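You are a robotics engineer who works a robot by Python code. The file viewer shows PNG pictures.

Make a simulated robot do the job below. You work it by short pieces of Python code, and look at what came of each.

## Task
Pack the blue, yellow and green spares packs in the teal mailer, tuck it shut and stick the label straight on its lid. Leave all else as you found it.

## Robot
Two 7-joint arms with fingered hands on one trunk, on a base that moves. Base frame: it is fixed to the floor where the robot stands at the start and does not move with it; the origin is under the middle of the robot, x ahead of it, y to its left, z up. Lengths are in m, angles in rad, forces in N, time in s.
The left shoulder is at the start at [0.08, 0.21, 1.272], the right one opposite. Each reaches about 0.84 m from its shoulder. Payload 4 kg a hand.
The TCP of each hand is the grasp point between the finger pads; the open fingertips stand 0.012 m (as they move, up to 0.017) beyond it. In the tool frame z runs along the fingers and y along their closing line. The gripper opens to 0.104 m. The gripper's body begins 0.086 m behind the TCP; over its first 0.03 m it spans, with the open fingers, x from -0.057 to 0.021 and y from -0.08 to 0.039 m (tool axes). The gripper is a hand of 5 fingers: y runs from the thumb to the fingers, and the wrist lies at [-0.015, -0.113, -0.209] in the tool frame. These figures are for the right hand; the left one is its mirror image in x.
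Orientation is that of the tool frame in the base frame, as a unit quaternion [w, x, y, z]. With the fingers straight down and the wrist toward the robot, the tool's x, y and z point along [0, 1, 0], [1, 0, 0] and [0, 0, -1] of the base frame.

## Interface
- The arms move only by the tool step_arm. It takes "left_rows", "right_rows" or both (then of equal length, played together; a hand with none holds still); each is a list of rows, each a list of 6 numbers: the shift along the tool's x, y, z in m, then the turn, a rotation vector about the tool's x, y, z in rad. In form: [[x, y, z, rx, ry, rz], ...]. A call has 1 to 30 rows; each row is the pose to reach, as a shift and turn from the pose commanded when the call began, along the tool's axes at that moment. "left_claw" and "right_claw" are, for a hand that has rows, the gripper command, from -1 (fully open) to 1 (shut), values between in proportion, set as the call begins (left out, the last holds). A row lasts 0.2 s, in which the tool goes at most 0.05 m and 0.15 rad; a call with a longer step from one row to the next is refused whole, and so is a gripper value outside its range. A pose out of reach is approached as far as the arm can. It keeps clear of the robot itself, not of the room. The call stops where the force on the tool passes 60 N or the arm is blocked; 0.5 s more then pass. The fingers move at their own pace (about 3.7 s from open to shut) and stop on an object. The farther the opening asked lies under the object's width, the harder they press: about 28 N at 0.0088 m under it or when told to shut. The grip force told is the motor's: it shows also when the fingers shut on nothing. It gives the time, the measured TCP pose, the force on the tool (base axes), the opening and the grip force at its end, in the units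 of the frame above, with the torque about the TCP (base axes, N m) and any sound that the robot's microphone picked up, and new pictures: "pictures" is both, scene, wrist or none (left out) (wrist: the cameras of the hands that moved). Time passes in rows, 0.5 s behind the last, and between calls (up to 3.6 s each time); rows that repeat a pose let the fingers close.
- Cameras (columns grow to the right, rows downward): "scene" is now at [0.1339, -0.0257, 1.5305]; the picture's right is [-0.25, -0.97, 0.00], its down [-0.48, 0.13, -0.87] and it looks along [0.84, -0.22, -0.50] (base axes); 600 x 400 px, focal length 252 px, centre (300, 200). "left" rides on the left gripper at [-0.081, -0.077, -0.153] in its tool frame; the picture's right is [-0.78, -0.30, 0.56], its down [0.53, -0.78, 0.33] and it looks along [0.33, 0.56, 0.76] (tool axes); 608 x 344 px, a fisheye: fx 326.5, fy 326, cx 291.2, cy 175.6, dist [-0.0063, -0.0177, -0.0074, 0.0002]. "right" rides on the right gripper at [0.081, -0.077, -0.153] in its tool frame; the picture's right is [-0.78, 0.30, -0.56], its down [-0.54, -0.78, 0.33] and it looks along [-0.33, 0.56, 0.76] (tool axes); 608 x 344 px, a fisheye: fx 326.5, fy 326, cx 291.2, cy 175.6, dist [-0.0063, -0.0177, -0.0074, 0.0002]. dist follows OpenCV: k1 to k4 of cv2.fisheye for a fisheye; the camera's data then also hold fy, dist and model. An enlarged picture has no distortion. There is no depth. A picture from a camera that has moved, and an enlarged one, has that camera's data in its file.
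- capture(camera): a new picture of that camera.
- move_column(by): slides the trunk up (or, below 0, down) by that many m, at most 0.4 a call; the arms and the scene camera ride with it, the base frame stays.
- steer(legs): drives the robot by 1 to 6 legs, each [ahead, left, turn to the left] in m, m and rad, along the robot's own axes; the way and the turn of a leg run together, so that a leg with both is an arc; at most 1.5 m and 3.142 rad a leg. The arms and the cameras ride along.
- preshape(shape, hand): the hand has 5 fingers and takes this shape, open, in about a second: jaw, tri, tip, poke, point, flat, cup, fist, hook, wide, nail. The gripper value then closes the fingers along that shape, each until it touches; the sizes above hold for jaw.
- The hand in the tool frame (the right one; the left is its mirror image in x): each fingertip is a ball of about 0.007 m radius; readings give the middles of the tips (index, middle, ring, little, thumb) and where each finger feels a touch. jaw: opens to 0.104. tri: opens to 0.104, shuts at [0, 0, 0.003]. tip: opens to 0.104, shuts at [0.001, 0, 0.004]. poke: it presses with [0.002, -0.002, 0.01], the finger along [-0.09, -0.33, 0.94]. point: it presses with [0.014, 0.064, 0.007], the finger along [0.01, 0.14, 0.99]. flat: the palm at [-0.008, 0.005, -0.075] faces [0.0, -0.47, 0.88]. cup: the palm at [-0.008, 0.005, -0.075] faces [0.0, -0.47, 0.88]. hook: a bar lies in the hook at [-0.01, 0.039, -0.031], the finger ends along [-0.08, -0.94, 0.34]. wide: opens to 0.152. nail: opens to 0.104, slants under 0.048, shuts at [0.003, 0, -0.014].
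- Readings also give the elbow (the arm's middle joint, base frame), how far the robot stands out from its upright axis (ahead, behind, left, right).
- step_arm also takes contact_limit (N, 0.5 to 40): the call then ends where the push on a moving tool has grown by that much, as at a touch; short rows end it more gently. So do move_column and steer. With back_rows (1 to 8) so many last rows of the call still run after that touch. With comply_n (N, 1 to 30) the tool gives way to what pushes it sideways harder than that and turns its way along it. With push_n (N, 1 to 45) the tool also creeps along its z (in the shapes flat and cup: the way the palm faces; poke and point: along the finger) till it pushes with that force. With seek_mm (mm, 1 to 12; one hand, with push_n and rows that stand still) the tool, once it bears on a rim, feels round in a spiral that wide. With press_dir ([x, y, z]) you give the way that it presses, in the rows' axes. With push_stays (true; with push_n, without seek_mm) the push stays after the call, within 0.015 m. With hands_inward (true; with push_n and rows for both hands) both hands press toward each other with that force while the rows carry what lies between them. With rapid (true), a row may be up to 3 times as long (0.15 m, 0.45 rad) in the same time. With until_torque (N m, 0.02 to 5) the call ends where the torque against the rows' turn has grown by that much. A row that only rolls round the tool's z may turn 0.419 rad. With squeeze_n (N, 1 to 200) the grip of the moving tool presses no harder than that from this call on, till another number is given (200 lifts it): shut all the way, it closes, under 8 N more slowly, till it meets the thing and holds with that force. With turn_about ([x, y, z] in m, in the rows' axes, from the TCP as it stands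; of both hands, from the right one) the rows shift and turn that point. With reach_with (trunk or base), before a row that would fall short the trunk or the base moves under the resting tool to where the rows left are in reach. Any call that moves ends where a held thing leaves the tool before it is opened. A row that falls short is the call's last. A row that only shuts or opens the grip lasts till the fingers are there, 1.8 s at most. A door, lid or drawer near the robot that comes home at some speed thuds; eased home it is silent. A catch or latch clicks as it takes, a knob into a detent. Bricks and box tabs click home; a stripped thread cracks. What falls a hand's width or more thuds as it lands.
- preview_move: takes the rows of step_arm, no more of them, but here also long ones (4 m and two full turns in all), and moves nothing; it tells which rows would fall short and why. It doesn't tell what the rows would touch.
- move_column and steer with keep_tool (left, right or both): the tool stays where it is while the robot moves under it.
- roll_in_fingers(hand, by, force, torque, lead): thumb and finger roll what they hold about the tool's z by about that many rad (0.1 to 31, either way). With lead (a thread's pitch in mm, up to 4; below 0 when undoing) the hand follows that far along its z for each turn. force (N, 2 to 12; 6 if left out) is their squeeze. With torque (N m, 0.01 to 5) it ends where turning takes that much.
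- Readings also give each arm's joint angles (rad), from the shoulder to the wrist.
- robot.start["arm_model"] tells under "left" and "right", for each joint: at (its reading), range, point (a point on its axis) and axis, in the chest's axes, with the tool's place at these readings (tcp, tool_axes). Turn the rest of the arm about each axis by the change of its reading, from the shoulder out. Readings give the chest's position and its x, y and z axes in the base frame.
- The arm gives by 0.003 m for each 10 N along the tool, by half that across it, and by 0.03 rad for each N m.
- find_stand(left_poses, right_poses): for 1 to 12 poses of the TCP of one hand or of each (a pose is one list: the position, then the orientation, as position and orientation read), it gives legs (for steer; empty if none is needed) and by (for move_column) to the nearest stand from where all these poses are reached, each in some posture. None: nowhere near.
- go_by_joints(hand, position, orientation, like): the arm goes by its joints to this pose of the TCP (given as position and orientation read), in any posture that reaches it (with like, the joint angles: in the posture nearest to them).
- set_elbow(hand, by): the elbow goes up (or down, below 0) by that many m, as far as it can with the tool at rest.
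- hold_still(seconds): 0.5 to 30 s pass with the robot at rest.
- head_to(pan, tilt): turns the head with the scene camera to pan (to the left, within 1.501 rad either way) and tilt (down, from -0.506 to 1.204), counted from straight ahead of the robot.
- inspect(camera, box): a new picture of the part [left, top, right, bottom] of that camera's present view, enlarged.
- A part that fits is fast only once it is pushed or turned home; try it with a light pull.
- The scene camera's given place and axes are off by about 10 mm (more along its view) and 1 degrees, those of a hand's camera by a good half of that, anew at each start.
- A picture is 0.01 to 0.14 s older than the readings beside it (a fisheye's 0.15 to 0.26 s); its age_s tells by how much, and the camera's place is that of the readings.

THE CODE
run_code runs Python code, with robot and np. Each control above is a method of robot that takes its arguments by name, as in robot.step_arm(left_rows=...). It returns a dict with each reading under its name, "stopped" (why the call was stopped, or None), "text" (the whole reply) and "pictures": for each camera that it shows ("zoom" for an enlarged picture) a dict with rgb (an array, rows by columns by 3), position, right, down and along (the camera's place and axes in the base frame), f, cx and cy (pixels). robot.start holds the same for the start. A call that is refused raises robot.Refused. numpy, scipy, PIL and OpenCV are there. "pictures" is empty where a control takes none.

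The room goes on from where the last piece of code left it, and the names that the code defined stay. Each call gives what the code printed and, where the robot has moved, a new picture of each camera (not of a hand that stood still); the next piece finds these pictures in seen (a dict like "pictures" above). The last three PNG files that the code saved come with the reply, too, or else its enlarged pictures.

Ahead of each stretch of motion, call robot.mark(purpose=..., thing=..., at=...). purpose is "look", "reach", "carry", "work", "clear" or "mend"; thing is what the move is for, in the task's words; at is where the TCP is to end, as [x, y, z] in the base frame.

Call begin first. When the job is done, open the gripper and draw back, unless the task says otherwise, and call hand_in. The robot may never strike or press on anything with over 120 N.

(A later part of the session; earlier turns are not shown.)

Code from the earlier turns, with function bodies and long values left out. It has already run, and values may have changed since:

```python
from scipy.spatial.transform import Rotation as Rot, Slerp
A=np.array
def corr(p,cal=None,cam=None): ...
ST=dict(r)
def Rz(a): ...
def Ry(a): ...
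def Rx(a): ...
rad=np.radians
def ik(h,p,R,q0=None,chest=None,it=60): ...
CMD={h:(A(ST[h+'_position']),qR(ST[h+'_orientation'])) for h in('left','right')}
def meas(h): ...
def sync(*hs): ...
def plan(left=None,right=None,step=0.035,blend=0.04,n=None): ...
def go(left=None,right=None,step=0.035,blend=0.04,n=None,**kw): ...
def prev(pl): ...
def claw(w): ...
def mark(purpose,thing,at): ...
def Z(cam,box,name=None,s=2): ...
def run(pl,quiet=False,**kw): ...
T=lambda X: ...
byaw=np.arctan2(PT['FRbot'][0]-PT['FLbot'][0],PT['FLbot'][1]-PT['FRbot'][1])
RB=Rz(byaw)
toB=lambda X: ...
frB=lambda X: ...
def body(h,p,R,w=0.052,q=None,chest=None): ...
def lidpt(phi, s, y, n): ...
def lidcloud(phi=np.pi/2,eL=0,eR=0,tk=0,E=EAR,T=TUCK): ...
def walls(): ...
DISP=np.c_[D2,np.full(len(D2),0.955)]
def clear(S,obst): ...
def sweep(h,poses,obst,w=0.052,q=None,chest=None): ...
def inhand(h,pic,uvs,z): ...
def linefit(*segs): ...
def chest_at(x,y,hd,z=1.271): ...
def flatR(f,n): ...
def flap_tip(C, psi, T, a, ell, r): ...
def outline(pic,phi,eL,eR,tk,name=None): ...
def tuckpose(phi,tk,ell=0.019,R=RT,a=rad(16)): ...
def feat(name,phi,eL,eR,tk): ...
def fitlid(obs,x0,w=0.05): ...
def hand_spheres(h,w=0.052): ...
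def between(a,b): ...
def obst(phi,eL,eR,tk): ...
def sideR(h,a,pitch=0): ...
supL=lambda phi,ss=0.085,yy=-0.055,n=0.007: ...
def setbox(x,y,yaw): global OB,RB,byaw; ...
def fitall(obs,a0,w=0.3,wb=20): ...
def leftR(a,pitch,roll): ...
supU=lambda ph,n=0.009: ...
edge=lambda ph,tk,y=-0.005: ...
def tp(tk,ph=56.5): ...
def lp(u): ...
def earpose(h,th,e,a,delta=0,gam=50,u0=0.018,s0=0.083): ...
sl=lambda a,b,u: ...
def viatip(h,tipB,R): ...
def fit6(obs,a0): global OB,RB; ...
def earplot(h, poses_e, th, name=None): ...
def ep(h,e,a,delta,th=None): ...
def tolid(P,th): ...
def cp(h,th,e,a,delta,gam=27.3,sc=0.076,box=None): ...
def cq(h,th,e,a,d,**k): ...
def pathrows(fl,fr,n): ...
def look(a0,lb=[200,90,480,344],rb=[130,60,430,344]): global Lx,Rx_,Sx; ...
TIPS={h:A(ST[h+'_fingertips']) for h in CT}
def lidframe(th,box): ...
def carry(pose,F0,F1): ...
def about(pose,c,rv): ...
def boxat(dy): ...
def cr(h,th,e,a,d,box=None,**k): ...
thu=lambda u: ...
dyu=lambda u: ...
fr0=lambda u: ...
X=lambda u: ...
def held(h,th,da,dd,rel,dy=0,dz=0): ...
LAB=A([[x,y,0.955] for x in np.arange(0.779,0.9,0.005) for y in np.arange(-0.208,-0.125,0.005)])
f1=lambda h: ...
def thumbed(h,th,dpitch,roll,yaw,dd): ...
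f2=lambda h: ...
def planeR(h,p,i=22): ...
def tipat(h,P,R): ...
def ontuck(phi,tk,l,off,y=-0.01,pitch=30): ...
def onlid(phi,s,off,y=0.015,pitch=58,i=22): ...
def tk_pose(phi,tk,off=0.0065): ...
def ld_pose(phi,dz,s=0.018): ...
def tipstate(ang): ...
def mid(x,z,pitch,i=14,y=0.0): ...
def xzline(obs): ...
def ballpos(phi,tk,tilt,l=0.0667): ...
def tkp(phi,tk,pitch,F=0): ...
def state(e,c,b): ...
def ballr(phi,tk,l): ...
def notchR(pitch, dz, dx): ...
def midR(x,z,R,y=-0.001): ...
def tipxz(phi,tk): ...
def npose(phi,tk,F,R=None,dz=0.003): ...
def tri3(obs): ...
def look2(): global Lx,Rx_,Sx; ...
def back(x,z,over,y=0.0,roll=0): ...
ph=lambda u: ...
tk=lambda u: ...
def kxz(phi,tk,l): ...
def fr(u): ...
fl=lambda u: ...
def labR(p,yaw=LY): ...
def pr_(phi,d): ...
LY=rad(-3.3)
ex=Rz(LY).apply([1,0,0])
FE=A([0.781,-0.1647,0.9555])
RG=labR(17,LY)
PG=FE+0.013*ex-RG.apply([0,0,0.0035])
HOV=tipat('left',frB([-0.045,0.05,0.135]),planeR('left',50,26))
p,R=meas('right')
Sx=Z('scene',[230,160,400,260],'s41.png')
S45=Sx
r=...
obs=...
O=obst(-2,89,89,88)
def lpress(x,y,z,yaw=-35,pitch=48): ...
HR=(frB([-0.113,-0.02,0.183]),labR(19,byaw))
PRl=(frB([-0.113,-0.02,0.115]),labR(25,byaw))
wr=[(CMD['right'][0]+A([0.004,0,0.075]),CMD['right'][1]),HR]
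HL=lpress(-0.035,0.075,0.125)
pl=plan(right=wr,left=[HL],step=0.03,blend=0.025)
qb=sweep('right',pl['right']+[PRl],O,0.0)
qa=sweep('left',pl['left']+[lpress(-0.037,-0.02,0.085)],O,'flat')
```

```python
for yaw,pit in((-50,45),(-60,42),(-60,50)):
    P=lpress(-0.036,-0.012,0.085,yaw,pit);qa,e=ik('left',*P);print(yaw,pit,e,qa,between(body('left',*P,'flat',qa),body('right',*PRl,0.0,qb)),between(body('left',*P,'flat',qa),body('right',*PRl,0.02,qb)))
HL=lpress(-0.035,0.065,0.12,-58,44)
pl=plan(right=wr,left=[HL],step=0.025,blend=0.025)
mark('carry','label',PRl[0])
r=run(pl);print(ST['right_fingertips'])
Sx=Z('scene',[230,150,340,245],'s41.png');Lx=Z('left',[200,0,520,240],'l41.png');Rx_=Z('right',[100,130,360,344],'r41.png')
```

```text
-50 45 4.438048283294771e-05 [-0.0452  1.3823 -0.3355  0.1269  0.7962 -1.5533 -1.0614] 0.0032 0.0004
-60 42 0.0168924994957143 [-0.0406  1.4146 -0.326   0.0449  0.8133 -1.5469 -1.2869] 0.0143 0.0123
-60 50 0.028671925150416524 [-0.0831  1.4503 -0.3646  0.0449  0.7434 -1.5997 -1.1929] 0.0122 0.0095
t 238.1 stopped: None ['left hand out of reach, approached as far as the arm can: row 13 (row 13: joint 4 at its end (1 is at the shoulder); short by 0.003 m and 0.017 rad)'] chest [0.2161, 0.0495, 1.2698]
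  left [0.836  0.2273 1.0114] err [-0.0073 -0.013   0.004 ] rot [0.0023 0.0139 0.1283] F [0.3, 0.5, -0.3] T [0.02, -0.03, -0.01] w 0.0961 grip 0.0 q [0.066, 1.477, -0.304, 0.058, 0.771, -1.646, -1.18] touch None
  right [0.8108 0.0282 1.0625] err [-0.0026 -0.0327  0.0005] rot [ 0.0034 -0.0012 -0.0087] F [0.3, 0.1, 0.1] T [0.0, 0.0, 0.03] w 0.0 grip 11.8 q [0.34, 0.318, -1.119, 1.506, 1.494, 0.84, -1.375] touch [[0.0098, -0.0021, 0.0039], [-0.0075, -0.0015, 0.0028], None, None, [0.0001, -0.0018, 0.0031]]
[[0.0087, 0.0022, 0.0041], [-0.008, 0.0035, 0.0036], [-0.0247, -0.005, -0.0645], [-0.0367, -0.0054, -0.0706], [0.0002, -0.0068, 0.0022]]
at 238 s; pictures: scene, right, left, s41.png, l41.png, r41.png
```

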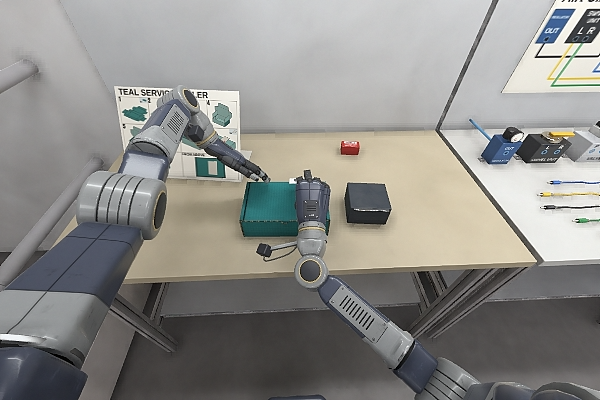

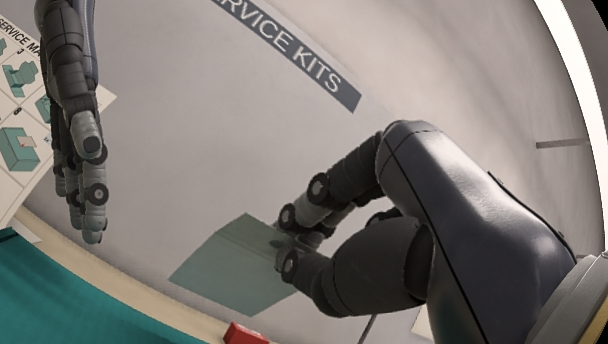

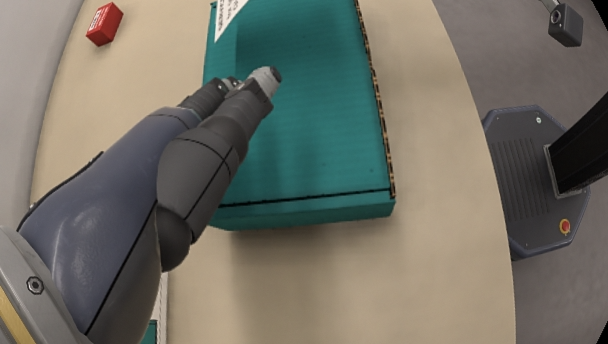

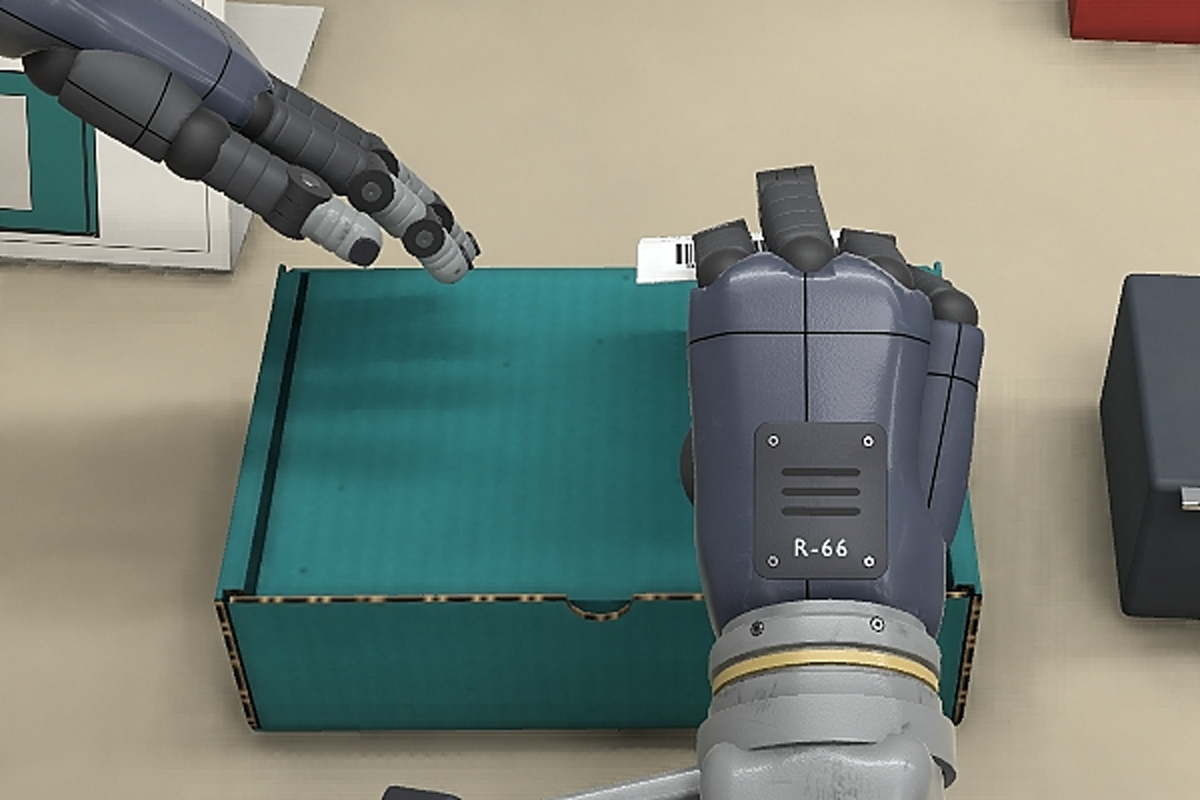

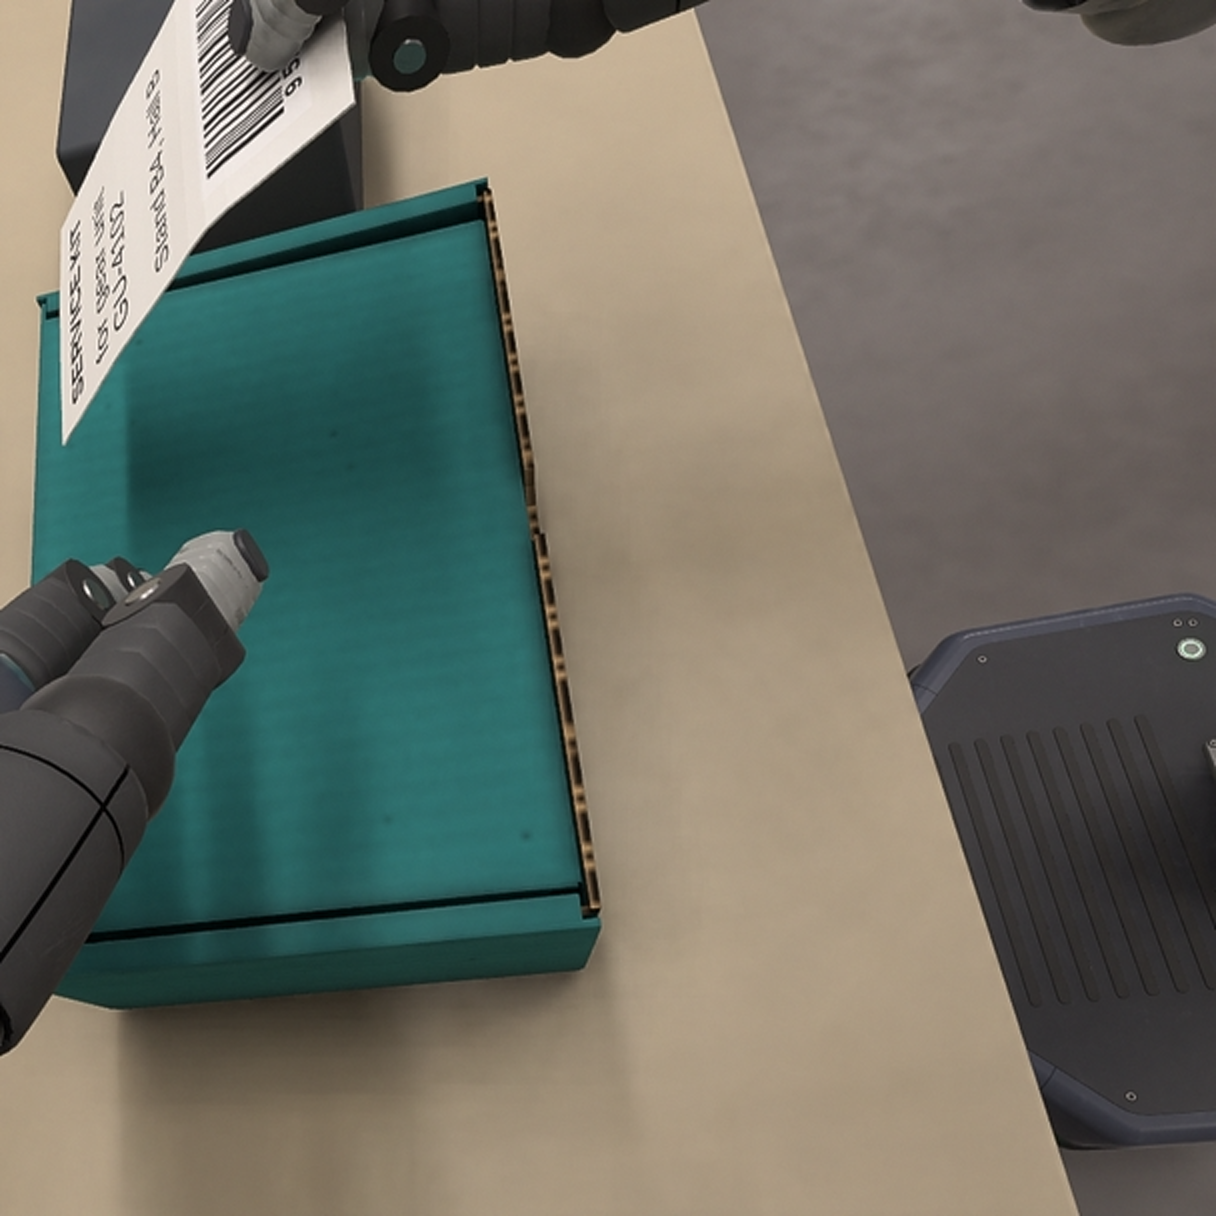

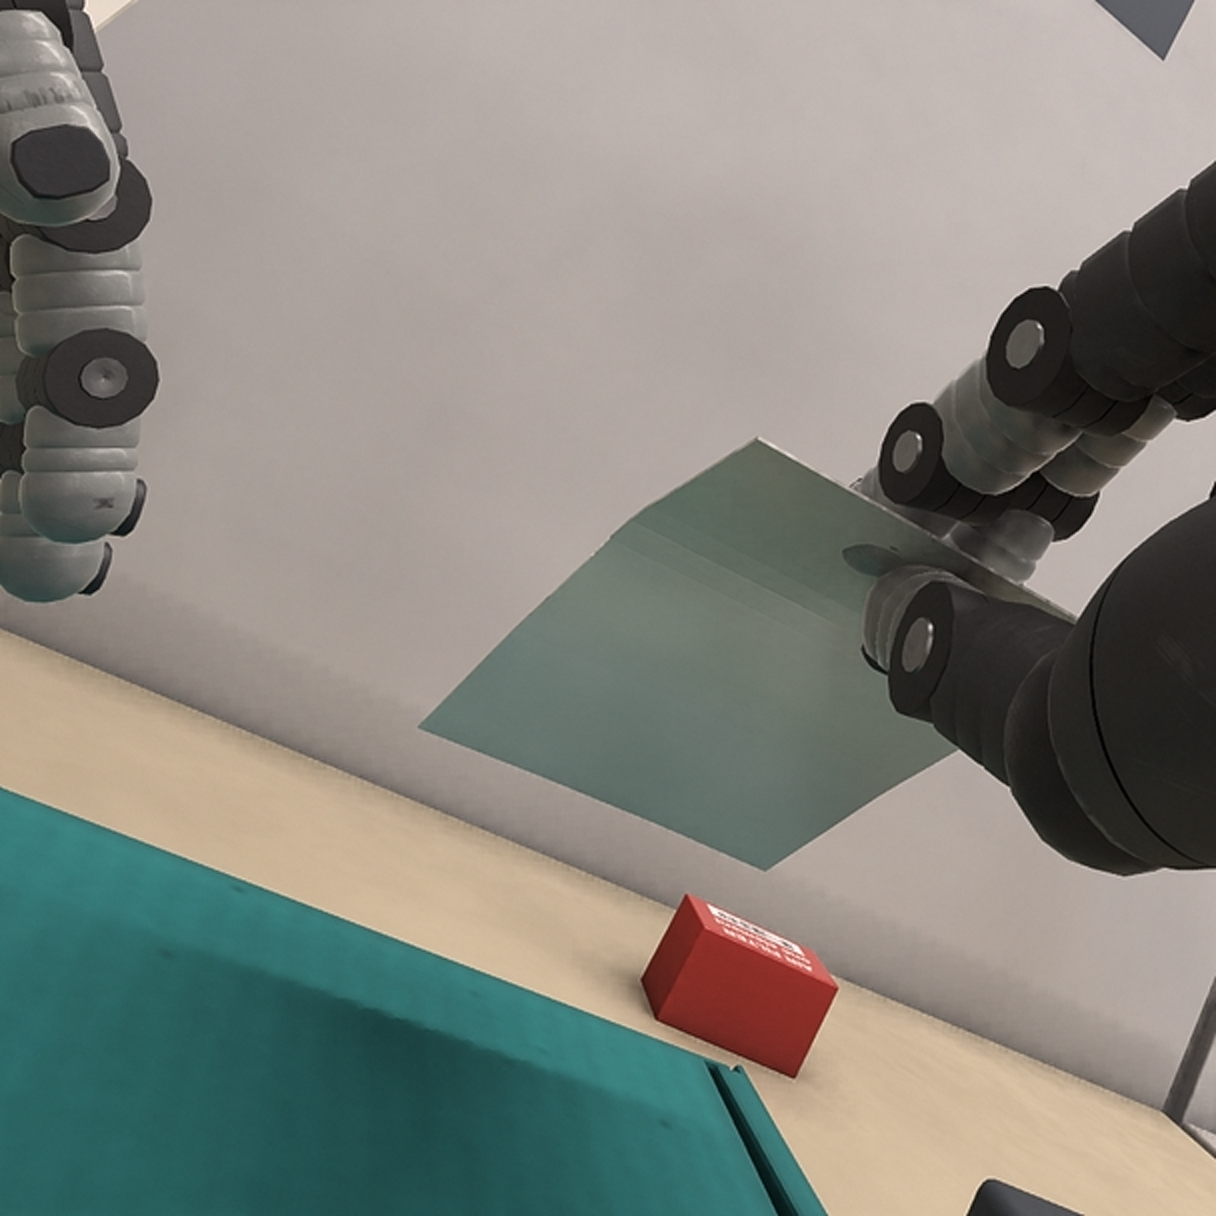

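```python
sync();S46,L46,R46=Sx,Lx,Rx_
p,R=meas('right');LT={}
for nm,o in dict(farL=[(Lx,64,444),(Rx_,419,727)],farR=[(Lx,61,229),(Rx_,765,871)],nearL=[(Lx,354,105),(Rx_,757,438),(Sx,637,283)],nearL2=[(Lx,354,105),(Rx_,757,438)],BR=[(Lx,38,299),(Rx_,741,1068)]).items():
    x,e=tri3(o);LT[nm]=R.inv().apply(x-p);print(nm,toB(x),'tool',LT[nm],e)
d=R.apply(LT['farL']-LT['farR']);print(np.linalg.norm(d),np.degrees(np.arctan2(-d[0],d[1])),np.degrees(np.arctan2(d[2],d[1])))
d=R.apply(LT['farL']-LT['nearL2']);print(np.linalg.norm(d),np.degrees(np.arctan2(d[1],d[0])))
def dirline(pic,a,b):
    c=corr(pic);f=lambda u,v:c['right']*(u-c['cx'])/c['f']+c['down']*(v-c['cy'])/c['f']+c['along'];n=np.cross(f(*a),f(*b));return n/np.linalg.norm(n)
N=A([dirline(Rx_,(419,727),(765,871)),dirline(Rx_,(757,438),(1076,620)),dirline(Lx,(64,444),(61,229)),dirline(Lx,(354,105),(347,20))]);v=np.linalg.svd(N)[2][-1];v*=np.sign(v[1]);print('cross dir',v,N@v,'tool',R.inv().apply(v))
N=A([dirline(Rx_,(0,786),(712,1062)),dirline(Lx,(43,320),(31,583)),dirline(Lx,(492,192),(600,907))]);v2=np.linalg.svd(N)[2][-1];v2*=np.sign(v2[1]);print('box dir',v2,N@v2)
print(toB(p),toB(meas('left')[0]+meas('left')[1].apply(TIPS['left'])))
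```

```text
farL [-0.0327 -0.0139  0.1214] tool [ 0.0393 -0.0321  0.0982] [0.0006, 0.0006]
farR [-0.0311 -0.0889  0.1235] tool [-0.0356 -0.0291  0.0996] [0.0009, 0.0009]
nearL [-0.1242 -0.0142  0.1851] tool [ 0.0385 -0.0015 -0.009 ] [0.0004, 0.0002, 0.0003]
nearL2 [-0.124  -0.0144  0.1852] tool [ 0.0383 -0.0014 -0.0088] [0.0003, 0.0003]
BR [ 0.0019 -0.1218  0.0784] tool [-0.0684 -0.0609  0.1457] [0.0006, 0.0006]
0.07501653331837219 1.1745049081938883 -1.631663946542897
0.11134793235504122 0.23227503269923777
cross dir [-0.0003  0.9996 -0.0287] [-0.0002  0.0068 -0.018   0.0169] tool [ 0.9994 -0.0336  0.001 ]
box dir [ 0.0068  1.     -0.0002] [-0.0014 -0.0023  0.0016]
[-0.1155 -0.0527  0.1835] [[-0.0619  0.0505  0.1368]
 [-0.0398  0.0516  0.1233]
 [-0.0223  0.0672  0.1225]
 [-0.0068  0.0953  0.1312]
 [-0.0916  0.0738  0.1738]]
at 238 s; pictures: none, as the robot has not moved
```

```python
setbox(0.9268,0.0812,rad(-0.15));WALLS=walls();O=obst(-2,89,89,88)
cv=A([0.9994,-0.0336,-0.005]);cv/=np.linalg.norm(cv);DT=Rot.align_vectors([[1,0,0]],[cv])[0]
def labP(x,z,p):return frB([x,-0.0212,z]),labR(p,byaw)*DT
FC=(LT['farL']+LT['farR'])/2
T1=labP(-0.1056,0.1395,19);print([toB(T1[0]+T1[1].apply(LT[k_])) for k_ in('farL','farR','nearL')])
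T2=labP(-0.1135,0.126,20.5);T3=labP(-0.1195,0.108,23)
qb=sweep('right',[T1,T2,T3],O,0.0);sweep('right',[T3],O,0.014,qb);SR=body('right',*T3,0.012,qb)
res=[]
for yaw in(-25,-35,-45):
  for pit in(35,42,50):
    for i_ in(10,22,32):
        R=Rz(rad(yaw))*planeR('left',pit,i_);Tt=R.apply(TIPS['left'][:4]);j=Tt[:,2].argmin();p=frB([-0.036,-0.008,0.084])-Tt[j]
        qa,e=ik('left',p,R,A([0,1.1,-0.3,0.7,0.7,-1.6,-0.6]));res.append((between(body('left',p,R,'flat',qa),SR),yaw,pit,i_,int(j),round(e,4),qa[3].round(2)))
for x in sorted(res,reverse=True)[:14]:print(x)
```

```text
[array([-0.0226,  0.0187,  0.0784]), array([-0.0215, -0.0563,  0.0785]), array([-0.114 ,  0.0174,  0.1422])]
right ik err 0.0002 q [ 0.1723  0.3551 -1.1264  1.2706  1.5086  1.0069 -1.2129] {'lid': (0.0061, 2), 'earL': (0.1189, 0), 'earR': (0.0541, 2), 'tuck': (0.0078, 2), 'walls': (0.005, 2), 'card': (0.2802, 2), 'disp': (0.1206, 2), 'table': (0.0697, 2), 'wall': (0.508, 0)}
right ik err 0.0 q [ 0.1723  0.3551 -1.1264  1.2706  1.5086  1.0069 -1.2129] {'lid': (0.002, 0), 'earL': (0.1219, 0), 'earR': (0.0585, 0), 'tuck': (0.0028, 0), 'walls': (0.0004, 0), 'card': (0.2807, 0), 'disp': (0.1222, 0), 'table': (0.0697, 0), 'wall': (0.5189, 0)}
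(0.0117, -45, 50, 32, 2, np.float64(0.0221), np.float64(0.04))
(0.0102, -45, 35, 32, 2, np.float64(0.0), np.float64(0.18))
(0.0093, -45, 42, 32, 2, np.float64(0.0069), np.float64(0.04))
(0.0084, -25, 50, 32, 2, np.float64(0.0001), np.float64(0.52))
(0.0073, -35, 50, 32, 2, np.float64(0.0002), np.float64(0.08))
(0.0072, -45, 50, 10, 1, np.float64(0.0), np.float64(0.65))
(0.0045, -35, 50, 10, 1, np.float64(0.0002), np.float64(0.81))
(0.0038, -25, 50, 10, 1, np.float64(0.0), np.float64(0.93))
(0.0032, -45, 42, 10, 1, np.float64(0.0), np.float64(0.84))
(0.0031, -25, 50, 22, 2, np.float64(0.0), np.float64(0.77))
(0.0018, -35, 50, 22, 2, np.float64(0.0), np.float64(0.58))
(0.0016, -45, 35, 10, 1, np.float64(0.0), np.float64(0.95))
(0.0003, -35, 42, 32, 2, np.float64(0.0), np.float64(0.45))
(-0.0005, -45, 50, 22, 2, np.float64(0.0001), np.float64(0.3))
at 238 s; pictures: none, as the robot has not moved
```

```python
T3=labP(-0.1185,0.1125,23);qb=sweep('right',[T1,T2,T3],O,0.014);SR=body('right',*T3,0.014,qb)
res=[]
def lR(yaw,pit,roll):return RB*Rz(rad(yaw))*Ry(rad(pit))*Rx(rad(-roll))*flatR([1,0,0],[0,0,-1])
print([np.degrees((lR(y_,p_,r_)*CMD['left'][1].inv()).magnitude()).round() for y_,p_,r_ in((-80,40,20),(-55,50,35))])
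for yaw in(-45,-55,-65):
  for pit in(40,48,56):
    for roll in(20,35,50):
        R=lR(yaw,pit,roll);Tt=R.apply(TIPS['left'][:4]);j=Tt[:,2].argmin();p=frB([-0.035,-0.002,0.084])-Tt[j]
        qa,e=ik('left',p,R,A([0,1.1,-0.3,0.7,0.7,-1.6,-0.6]))
        if qa[3]>0.45:res.append((between(body('left',p,R,'flat',qa),SR),yaw,pit,roll,int(j),float(qa[3].round(2)),(Tt[:,2]-Tt[j,2]).round(3).tolist()))
for x in sorted(res,reverse=True)[:12]:print(x)
```

```text
right ik err 0.0002 q [ 0.1726  0.3577 -1.1219  1.2829  1.5178  1.0008 -1.2283] {'lid': (0.0061, 2), 'earL': (0.1189, 0), 'earR': (0.0619, 2), 'tuck': (0.0073, 2), 'walls': (0.0048, 2), 'card': (0.2816, 2), 'disp': (0.1238, 2), 'table': (0.0722, 1), 'wall': (0.5057, 0)}
[np.float64(1.0), np.float64(38.0)]
(0.0424, -45, 56, 50, 2, 0.57, [0.021, 0.002, 0.0, 0.01])
(0.0364, -45, 48, 50, 2, 0.79, [0.025, 0.005, 0.0, 0.006])
(0.0341, -55, 48, 50, 2, 0.6, [0.025, 0.005, 0.0, 0.006])
(0.03, -45, 40, 50, 2, 0.93, [0.028, 0.007, 0.0, 0.002])
(0.0283, -55, 40, 50, 2, 0.74, [0.028, 0.007, 0.0, 0.002])
(0.0278, -65, 40, 50, 2, 0.48, [0.028, 0.007, 0.0, 0.002])
(0.027, -45, 56, 35, 1, 0.64, [0.016, 0.0, 0.0, 0.013])
(0.0187, -45, 48, 35, 2, 0.83, [0.019, 0.002, 0.0, 0.009])
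(0.016, -55, 48, 35, 2, 0.68, [0.019, 0.002, 0.0, 0.009])
(0.0138, -45, 56, 20, 1, 0.67, [0.013, 0.0, 0.003, 0.018])
(0.0138, -55, 56, 20, 1, 0.52, [0.013, 0.0, 0.003, 0.018])
(0.0128, -65, 48, 20, 1, 0.51, [0.013, 0.0, 0.001, 0.013])
at 238 s; pictures: none, as the robot has not moved
```

```python
RLp=lR(-45,48,40)
def lring(x,y,z,R=None):
    R=RLp if R is None else R;return frB([x,y,z])-R.apply(TIPS['left'][2]),R
mark('carry','label',T3[0])
r=go(right=[(T1[0]+A([0,0,0.012]),T1[1])],left=[lring(-0.033,0.055,0.11)],step=0.03)
Sx=Z('scene',[230,150,340,245],'s41.png');Lx=Z('left',[160,0,460,240],'l41.png');Rx_=Z('right',[40,170,320,344],'r41.png')
```

```text
t 241.0 stopped: None [] chest [0.2154, 0.0487, 1.2702]
  left [0.7936 0.1397 1.0248] err [-0.0016  0.0003  0.0003] rot [-0.0001  0.0025 -0.0001] F [0.3, -0.1, 0.0] T [-0.01, -0.01, 0.02] w 0.0961 grip 0.1 q [0.059, 1.08, -0.244, 0.864, 0.696, -1.77, 0.045] touch None
  right [0.8219 0.06   1.032 ] err [ 0.0008 -0.0003  0.0015] rot [-0.0012 -0.0019 -0.0028] F [-0.6, 0.1, -0.6] T [-0.01, -0.01, 0.01] w 0.0 grip 12.5 q [0.152, 0.408, -1.089, 1.309, 1.506, 0.997, -1.246] touch [[0.01, -0.0018, 0.0031], [-0.0102, -0.0013, 0.0032], None, None, [0.0007, -0.0021, 0.0032]]
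at 241 s; pictures: scene, right, left, s41.png, l41.png, r41.png
```

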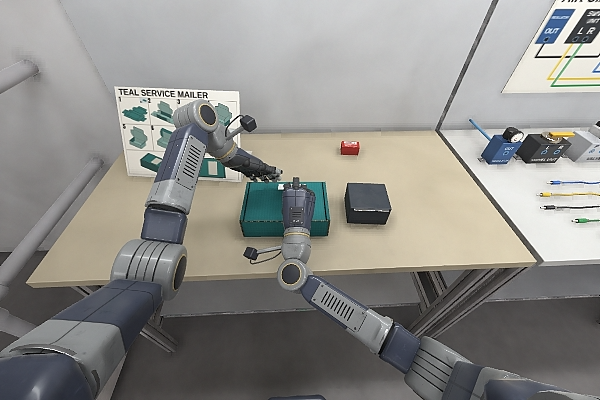

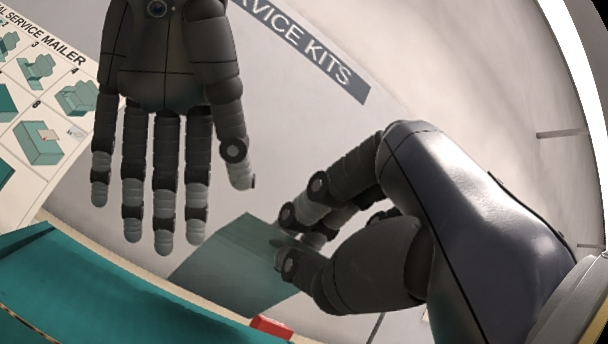

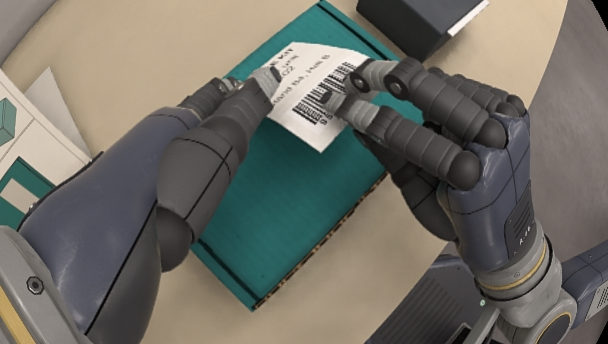

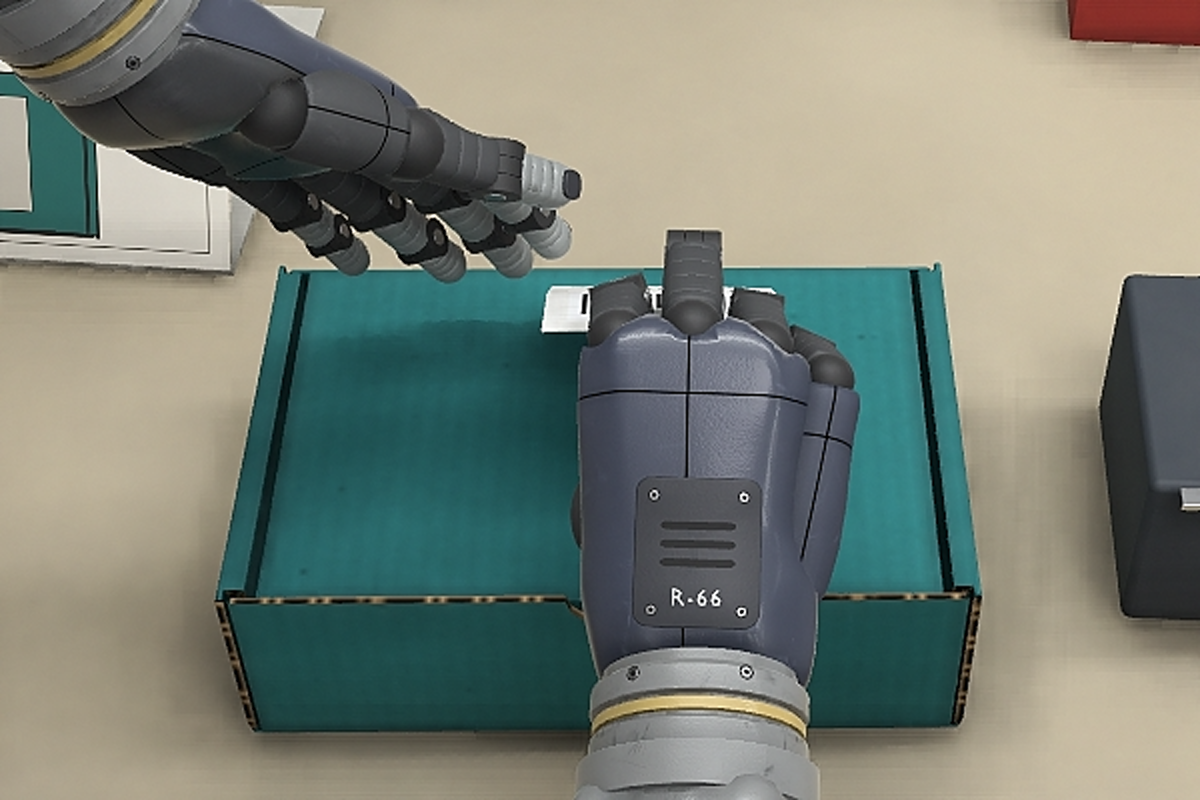

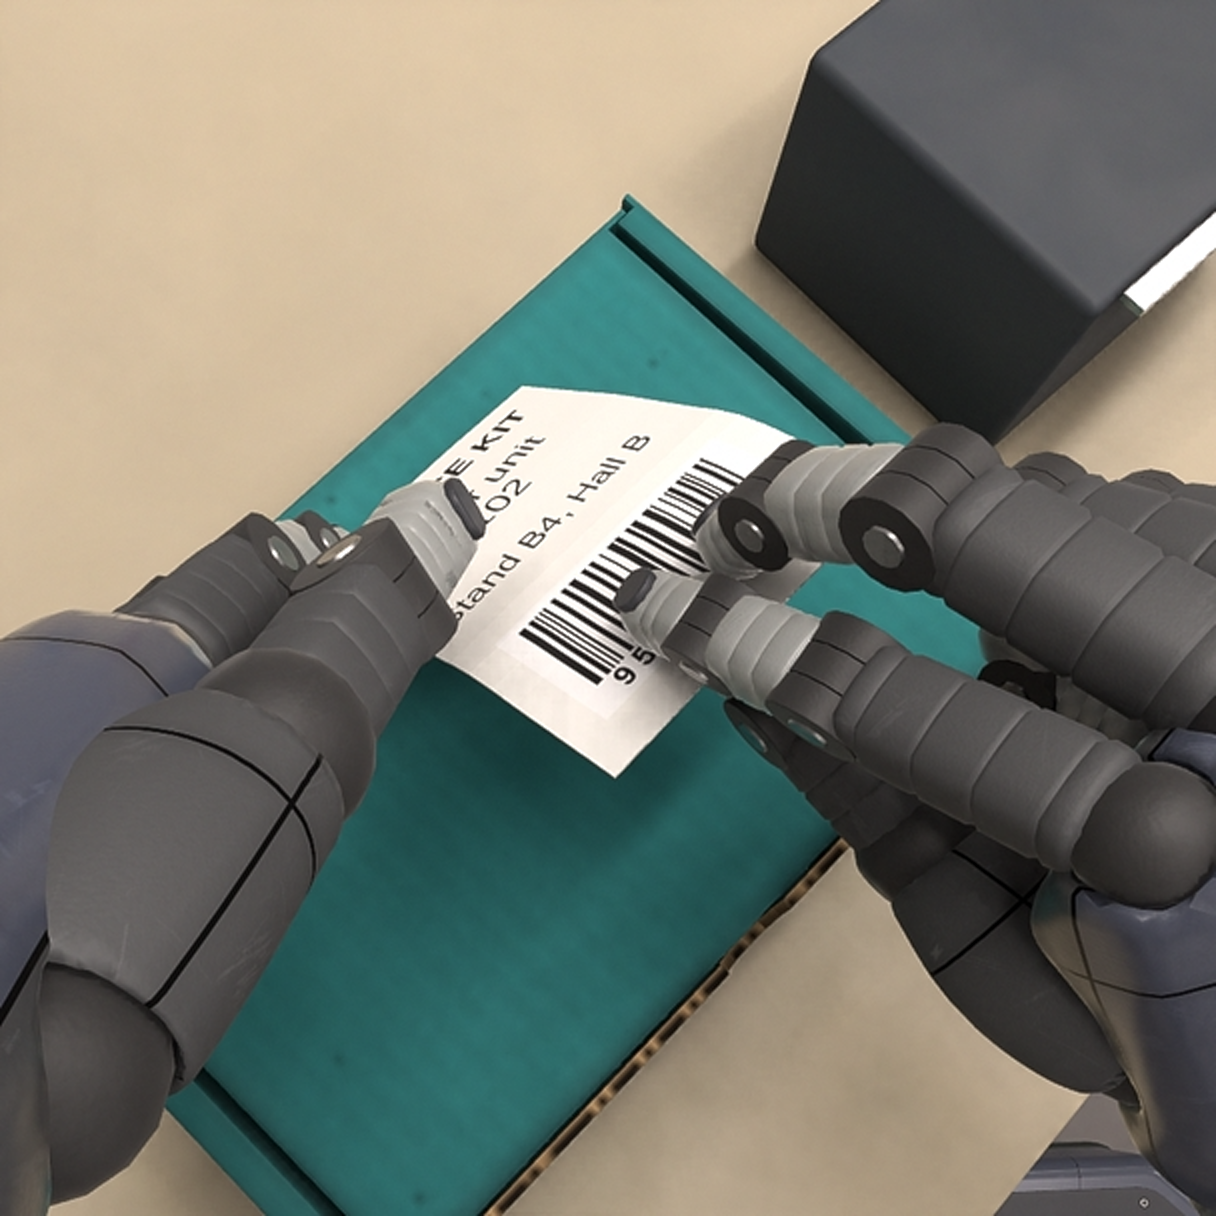

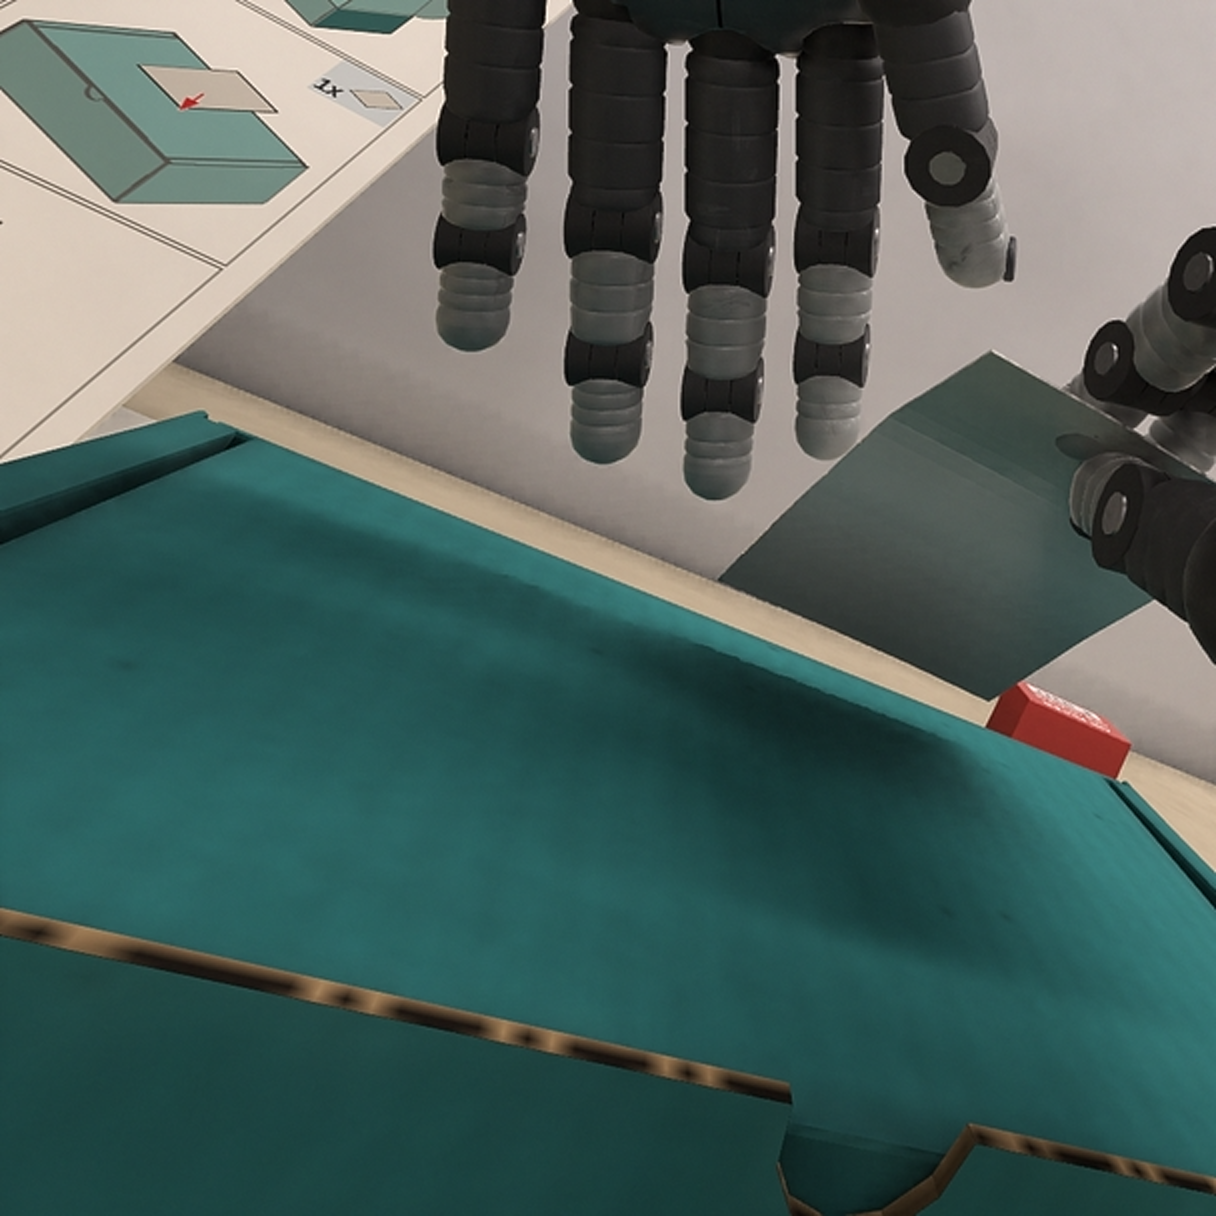

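```python
def yawof(pic,a,b):
    n=dirline(pic,a,b);v=np.cross(n,[0,0,1]);v*=np.sign(v[1]);return np.degrees(np.arctan2(-v[0],v[1])).round(2)
print('label far',yawof(Lx,(523,387),(414,480)),'near',yawof(Lx,(616,777),(822,564)),'hinge',yawof(Lx,(618,215),(280,514)),'front',yawof(Lx,(846,845),(497,1212)))
print('R',dirline(Rx_,(719,580),(989,700))@RB.apply([0,1,0]),dirline(Rx_,(245,433),(1112,781))@RB.apply([0,1,0]))
for nm,o in dict(farR=[(Lx,523,387),(Rx_,989,700)],nearL=[(Lx,616,777),(Rx_,991,351),(Sx,541,332)],BR=[(Lx,628,195),(Rx_,1127,782)]).items():
    x,e=tri3(o);print(nm,toB(x),e)
```

```text
label far -1.38 near 1.42 hinge 0.15 front 0.32
R 0.019851580246582536 -0.0001648691211411138
farR [-0.0209 -0.0576  0.0878] [0.0001, 0.0001]
nearL [-0.1131  0.0152  0.1546] [0.001, 0.0003, 0.0012]
BR [ 0.0049 -0.1236  0.0762] [0.0002, 0.0002]
at 241 s; pictures: none, as the robot has not moved
```

```python
mark('carry','label',T3[0])
r=go(right=[(T1[0]+A([0,0,0.001]),T1[1]),T2,T3],step=0.007,blend=0.005)
Sx=Z('scene',[230,150,340,245],'s41.png');Lx=Z('left',[160,0,460,240],'l41.png');Rx_=Z('right',[40,170,320,344],'r41.png')
```

```text
t 243.3 stopped: None [] chest [0.2142, 0.0484, 1.27]
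  right [0.8092 0.0598 0.9923] err [ 0.001  -0.0005  0.0008] rot [-0.0012 -0.0006 -0.0037] F [0.2, 0.3, -0.2] T [-0.01, 0.0, -0.01] w 0.0 grip 12.4 q [0.166, 0.36, -1.117, 1.283, 1.52, 1.004, -1.23] touch [[0.0087, -0.0015, 0.0043], [-0.0104, -0.002, 0.0025], None, None, [-0.0001, -0.0019, 0.0025]]
at 243 s; pictures: scene, right, s41.png, l41.png, r41.png
```

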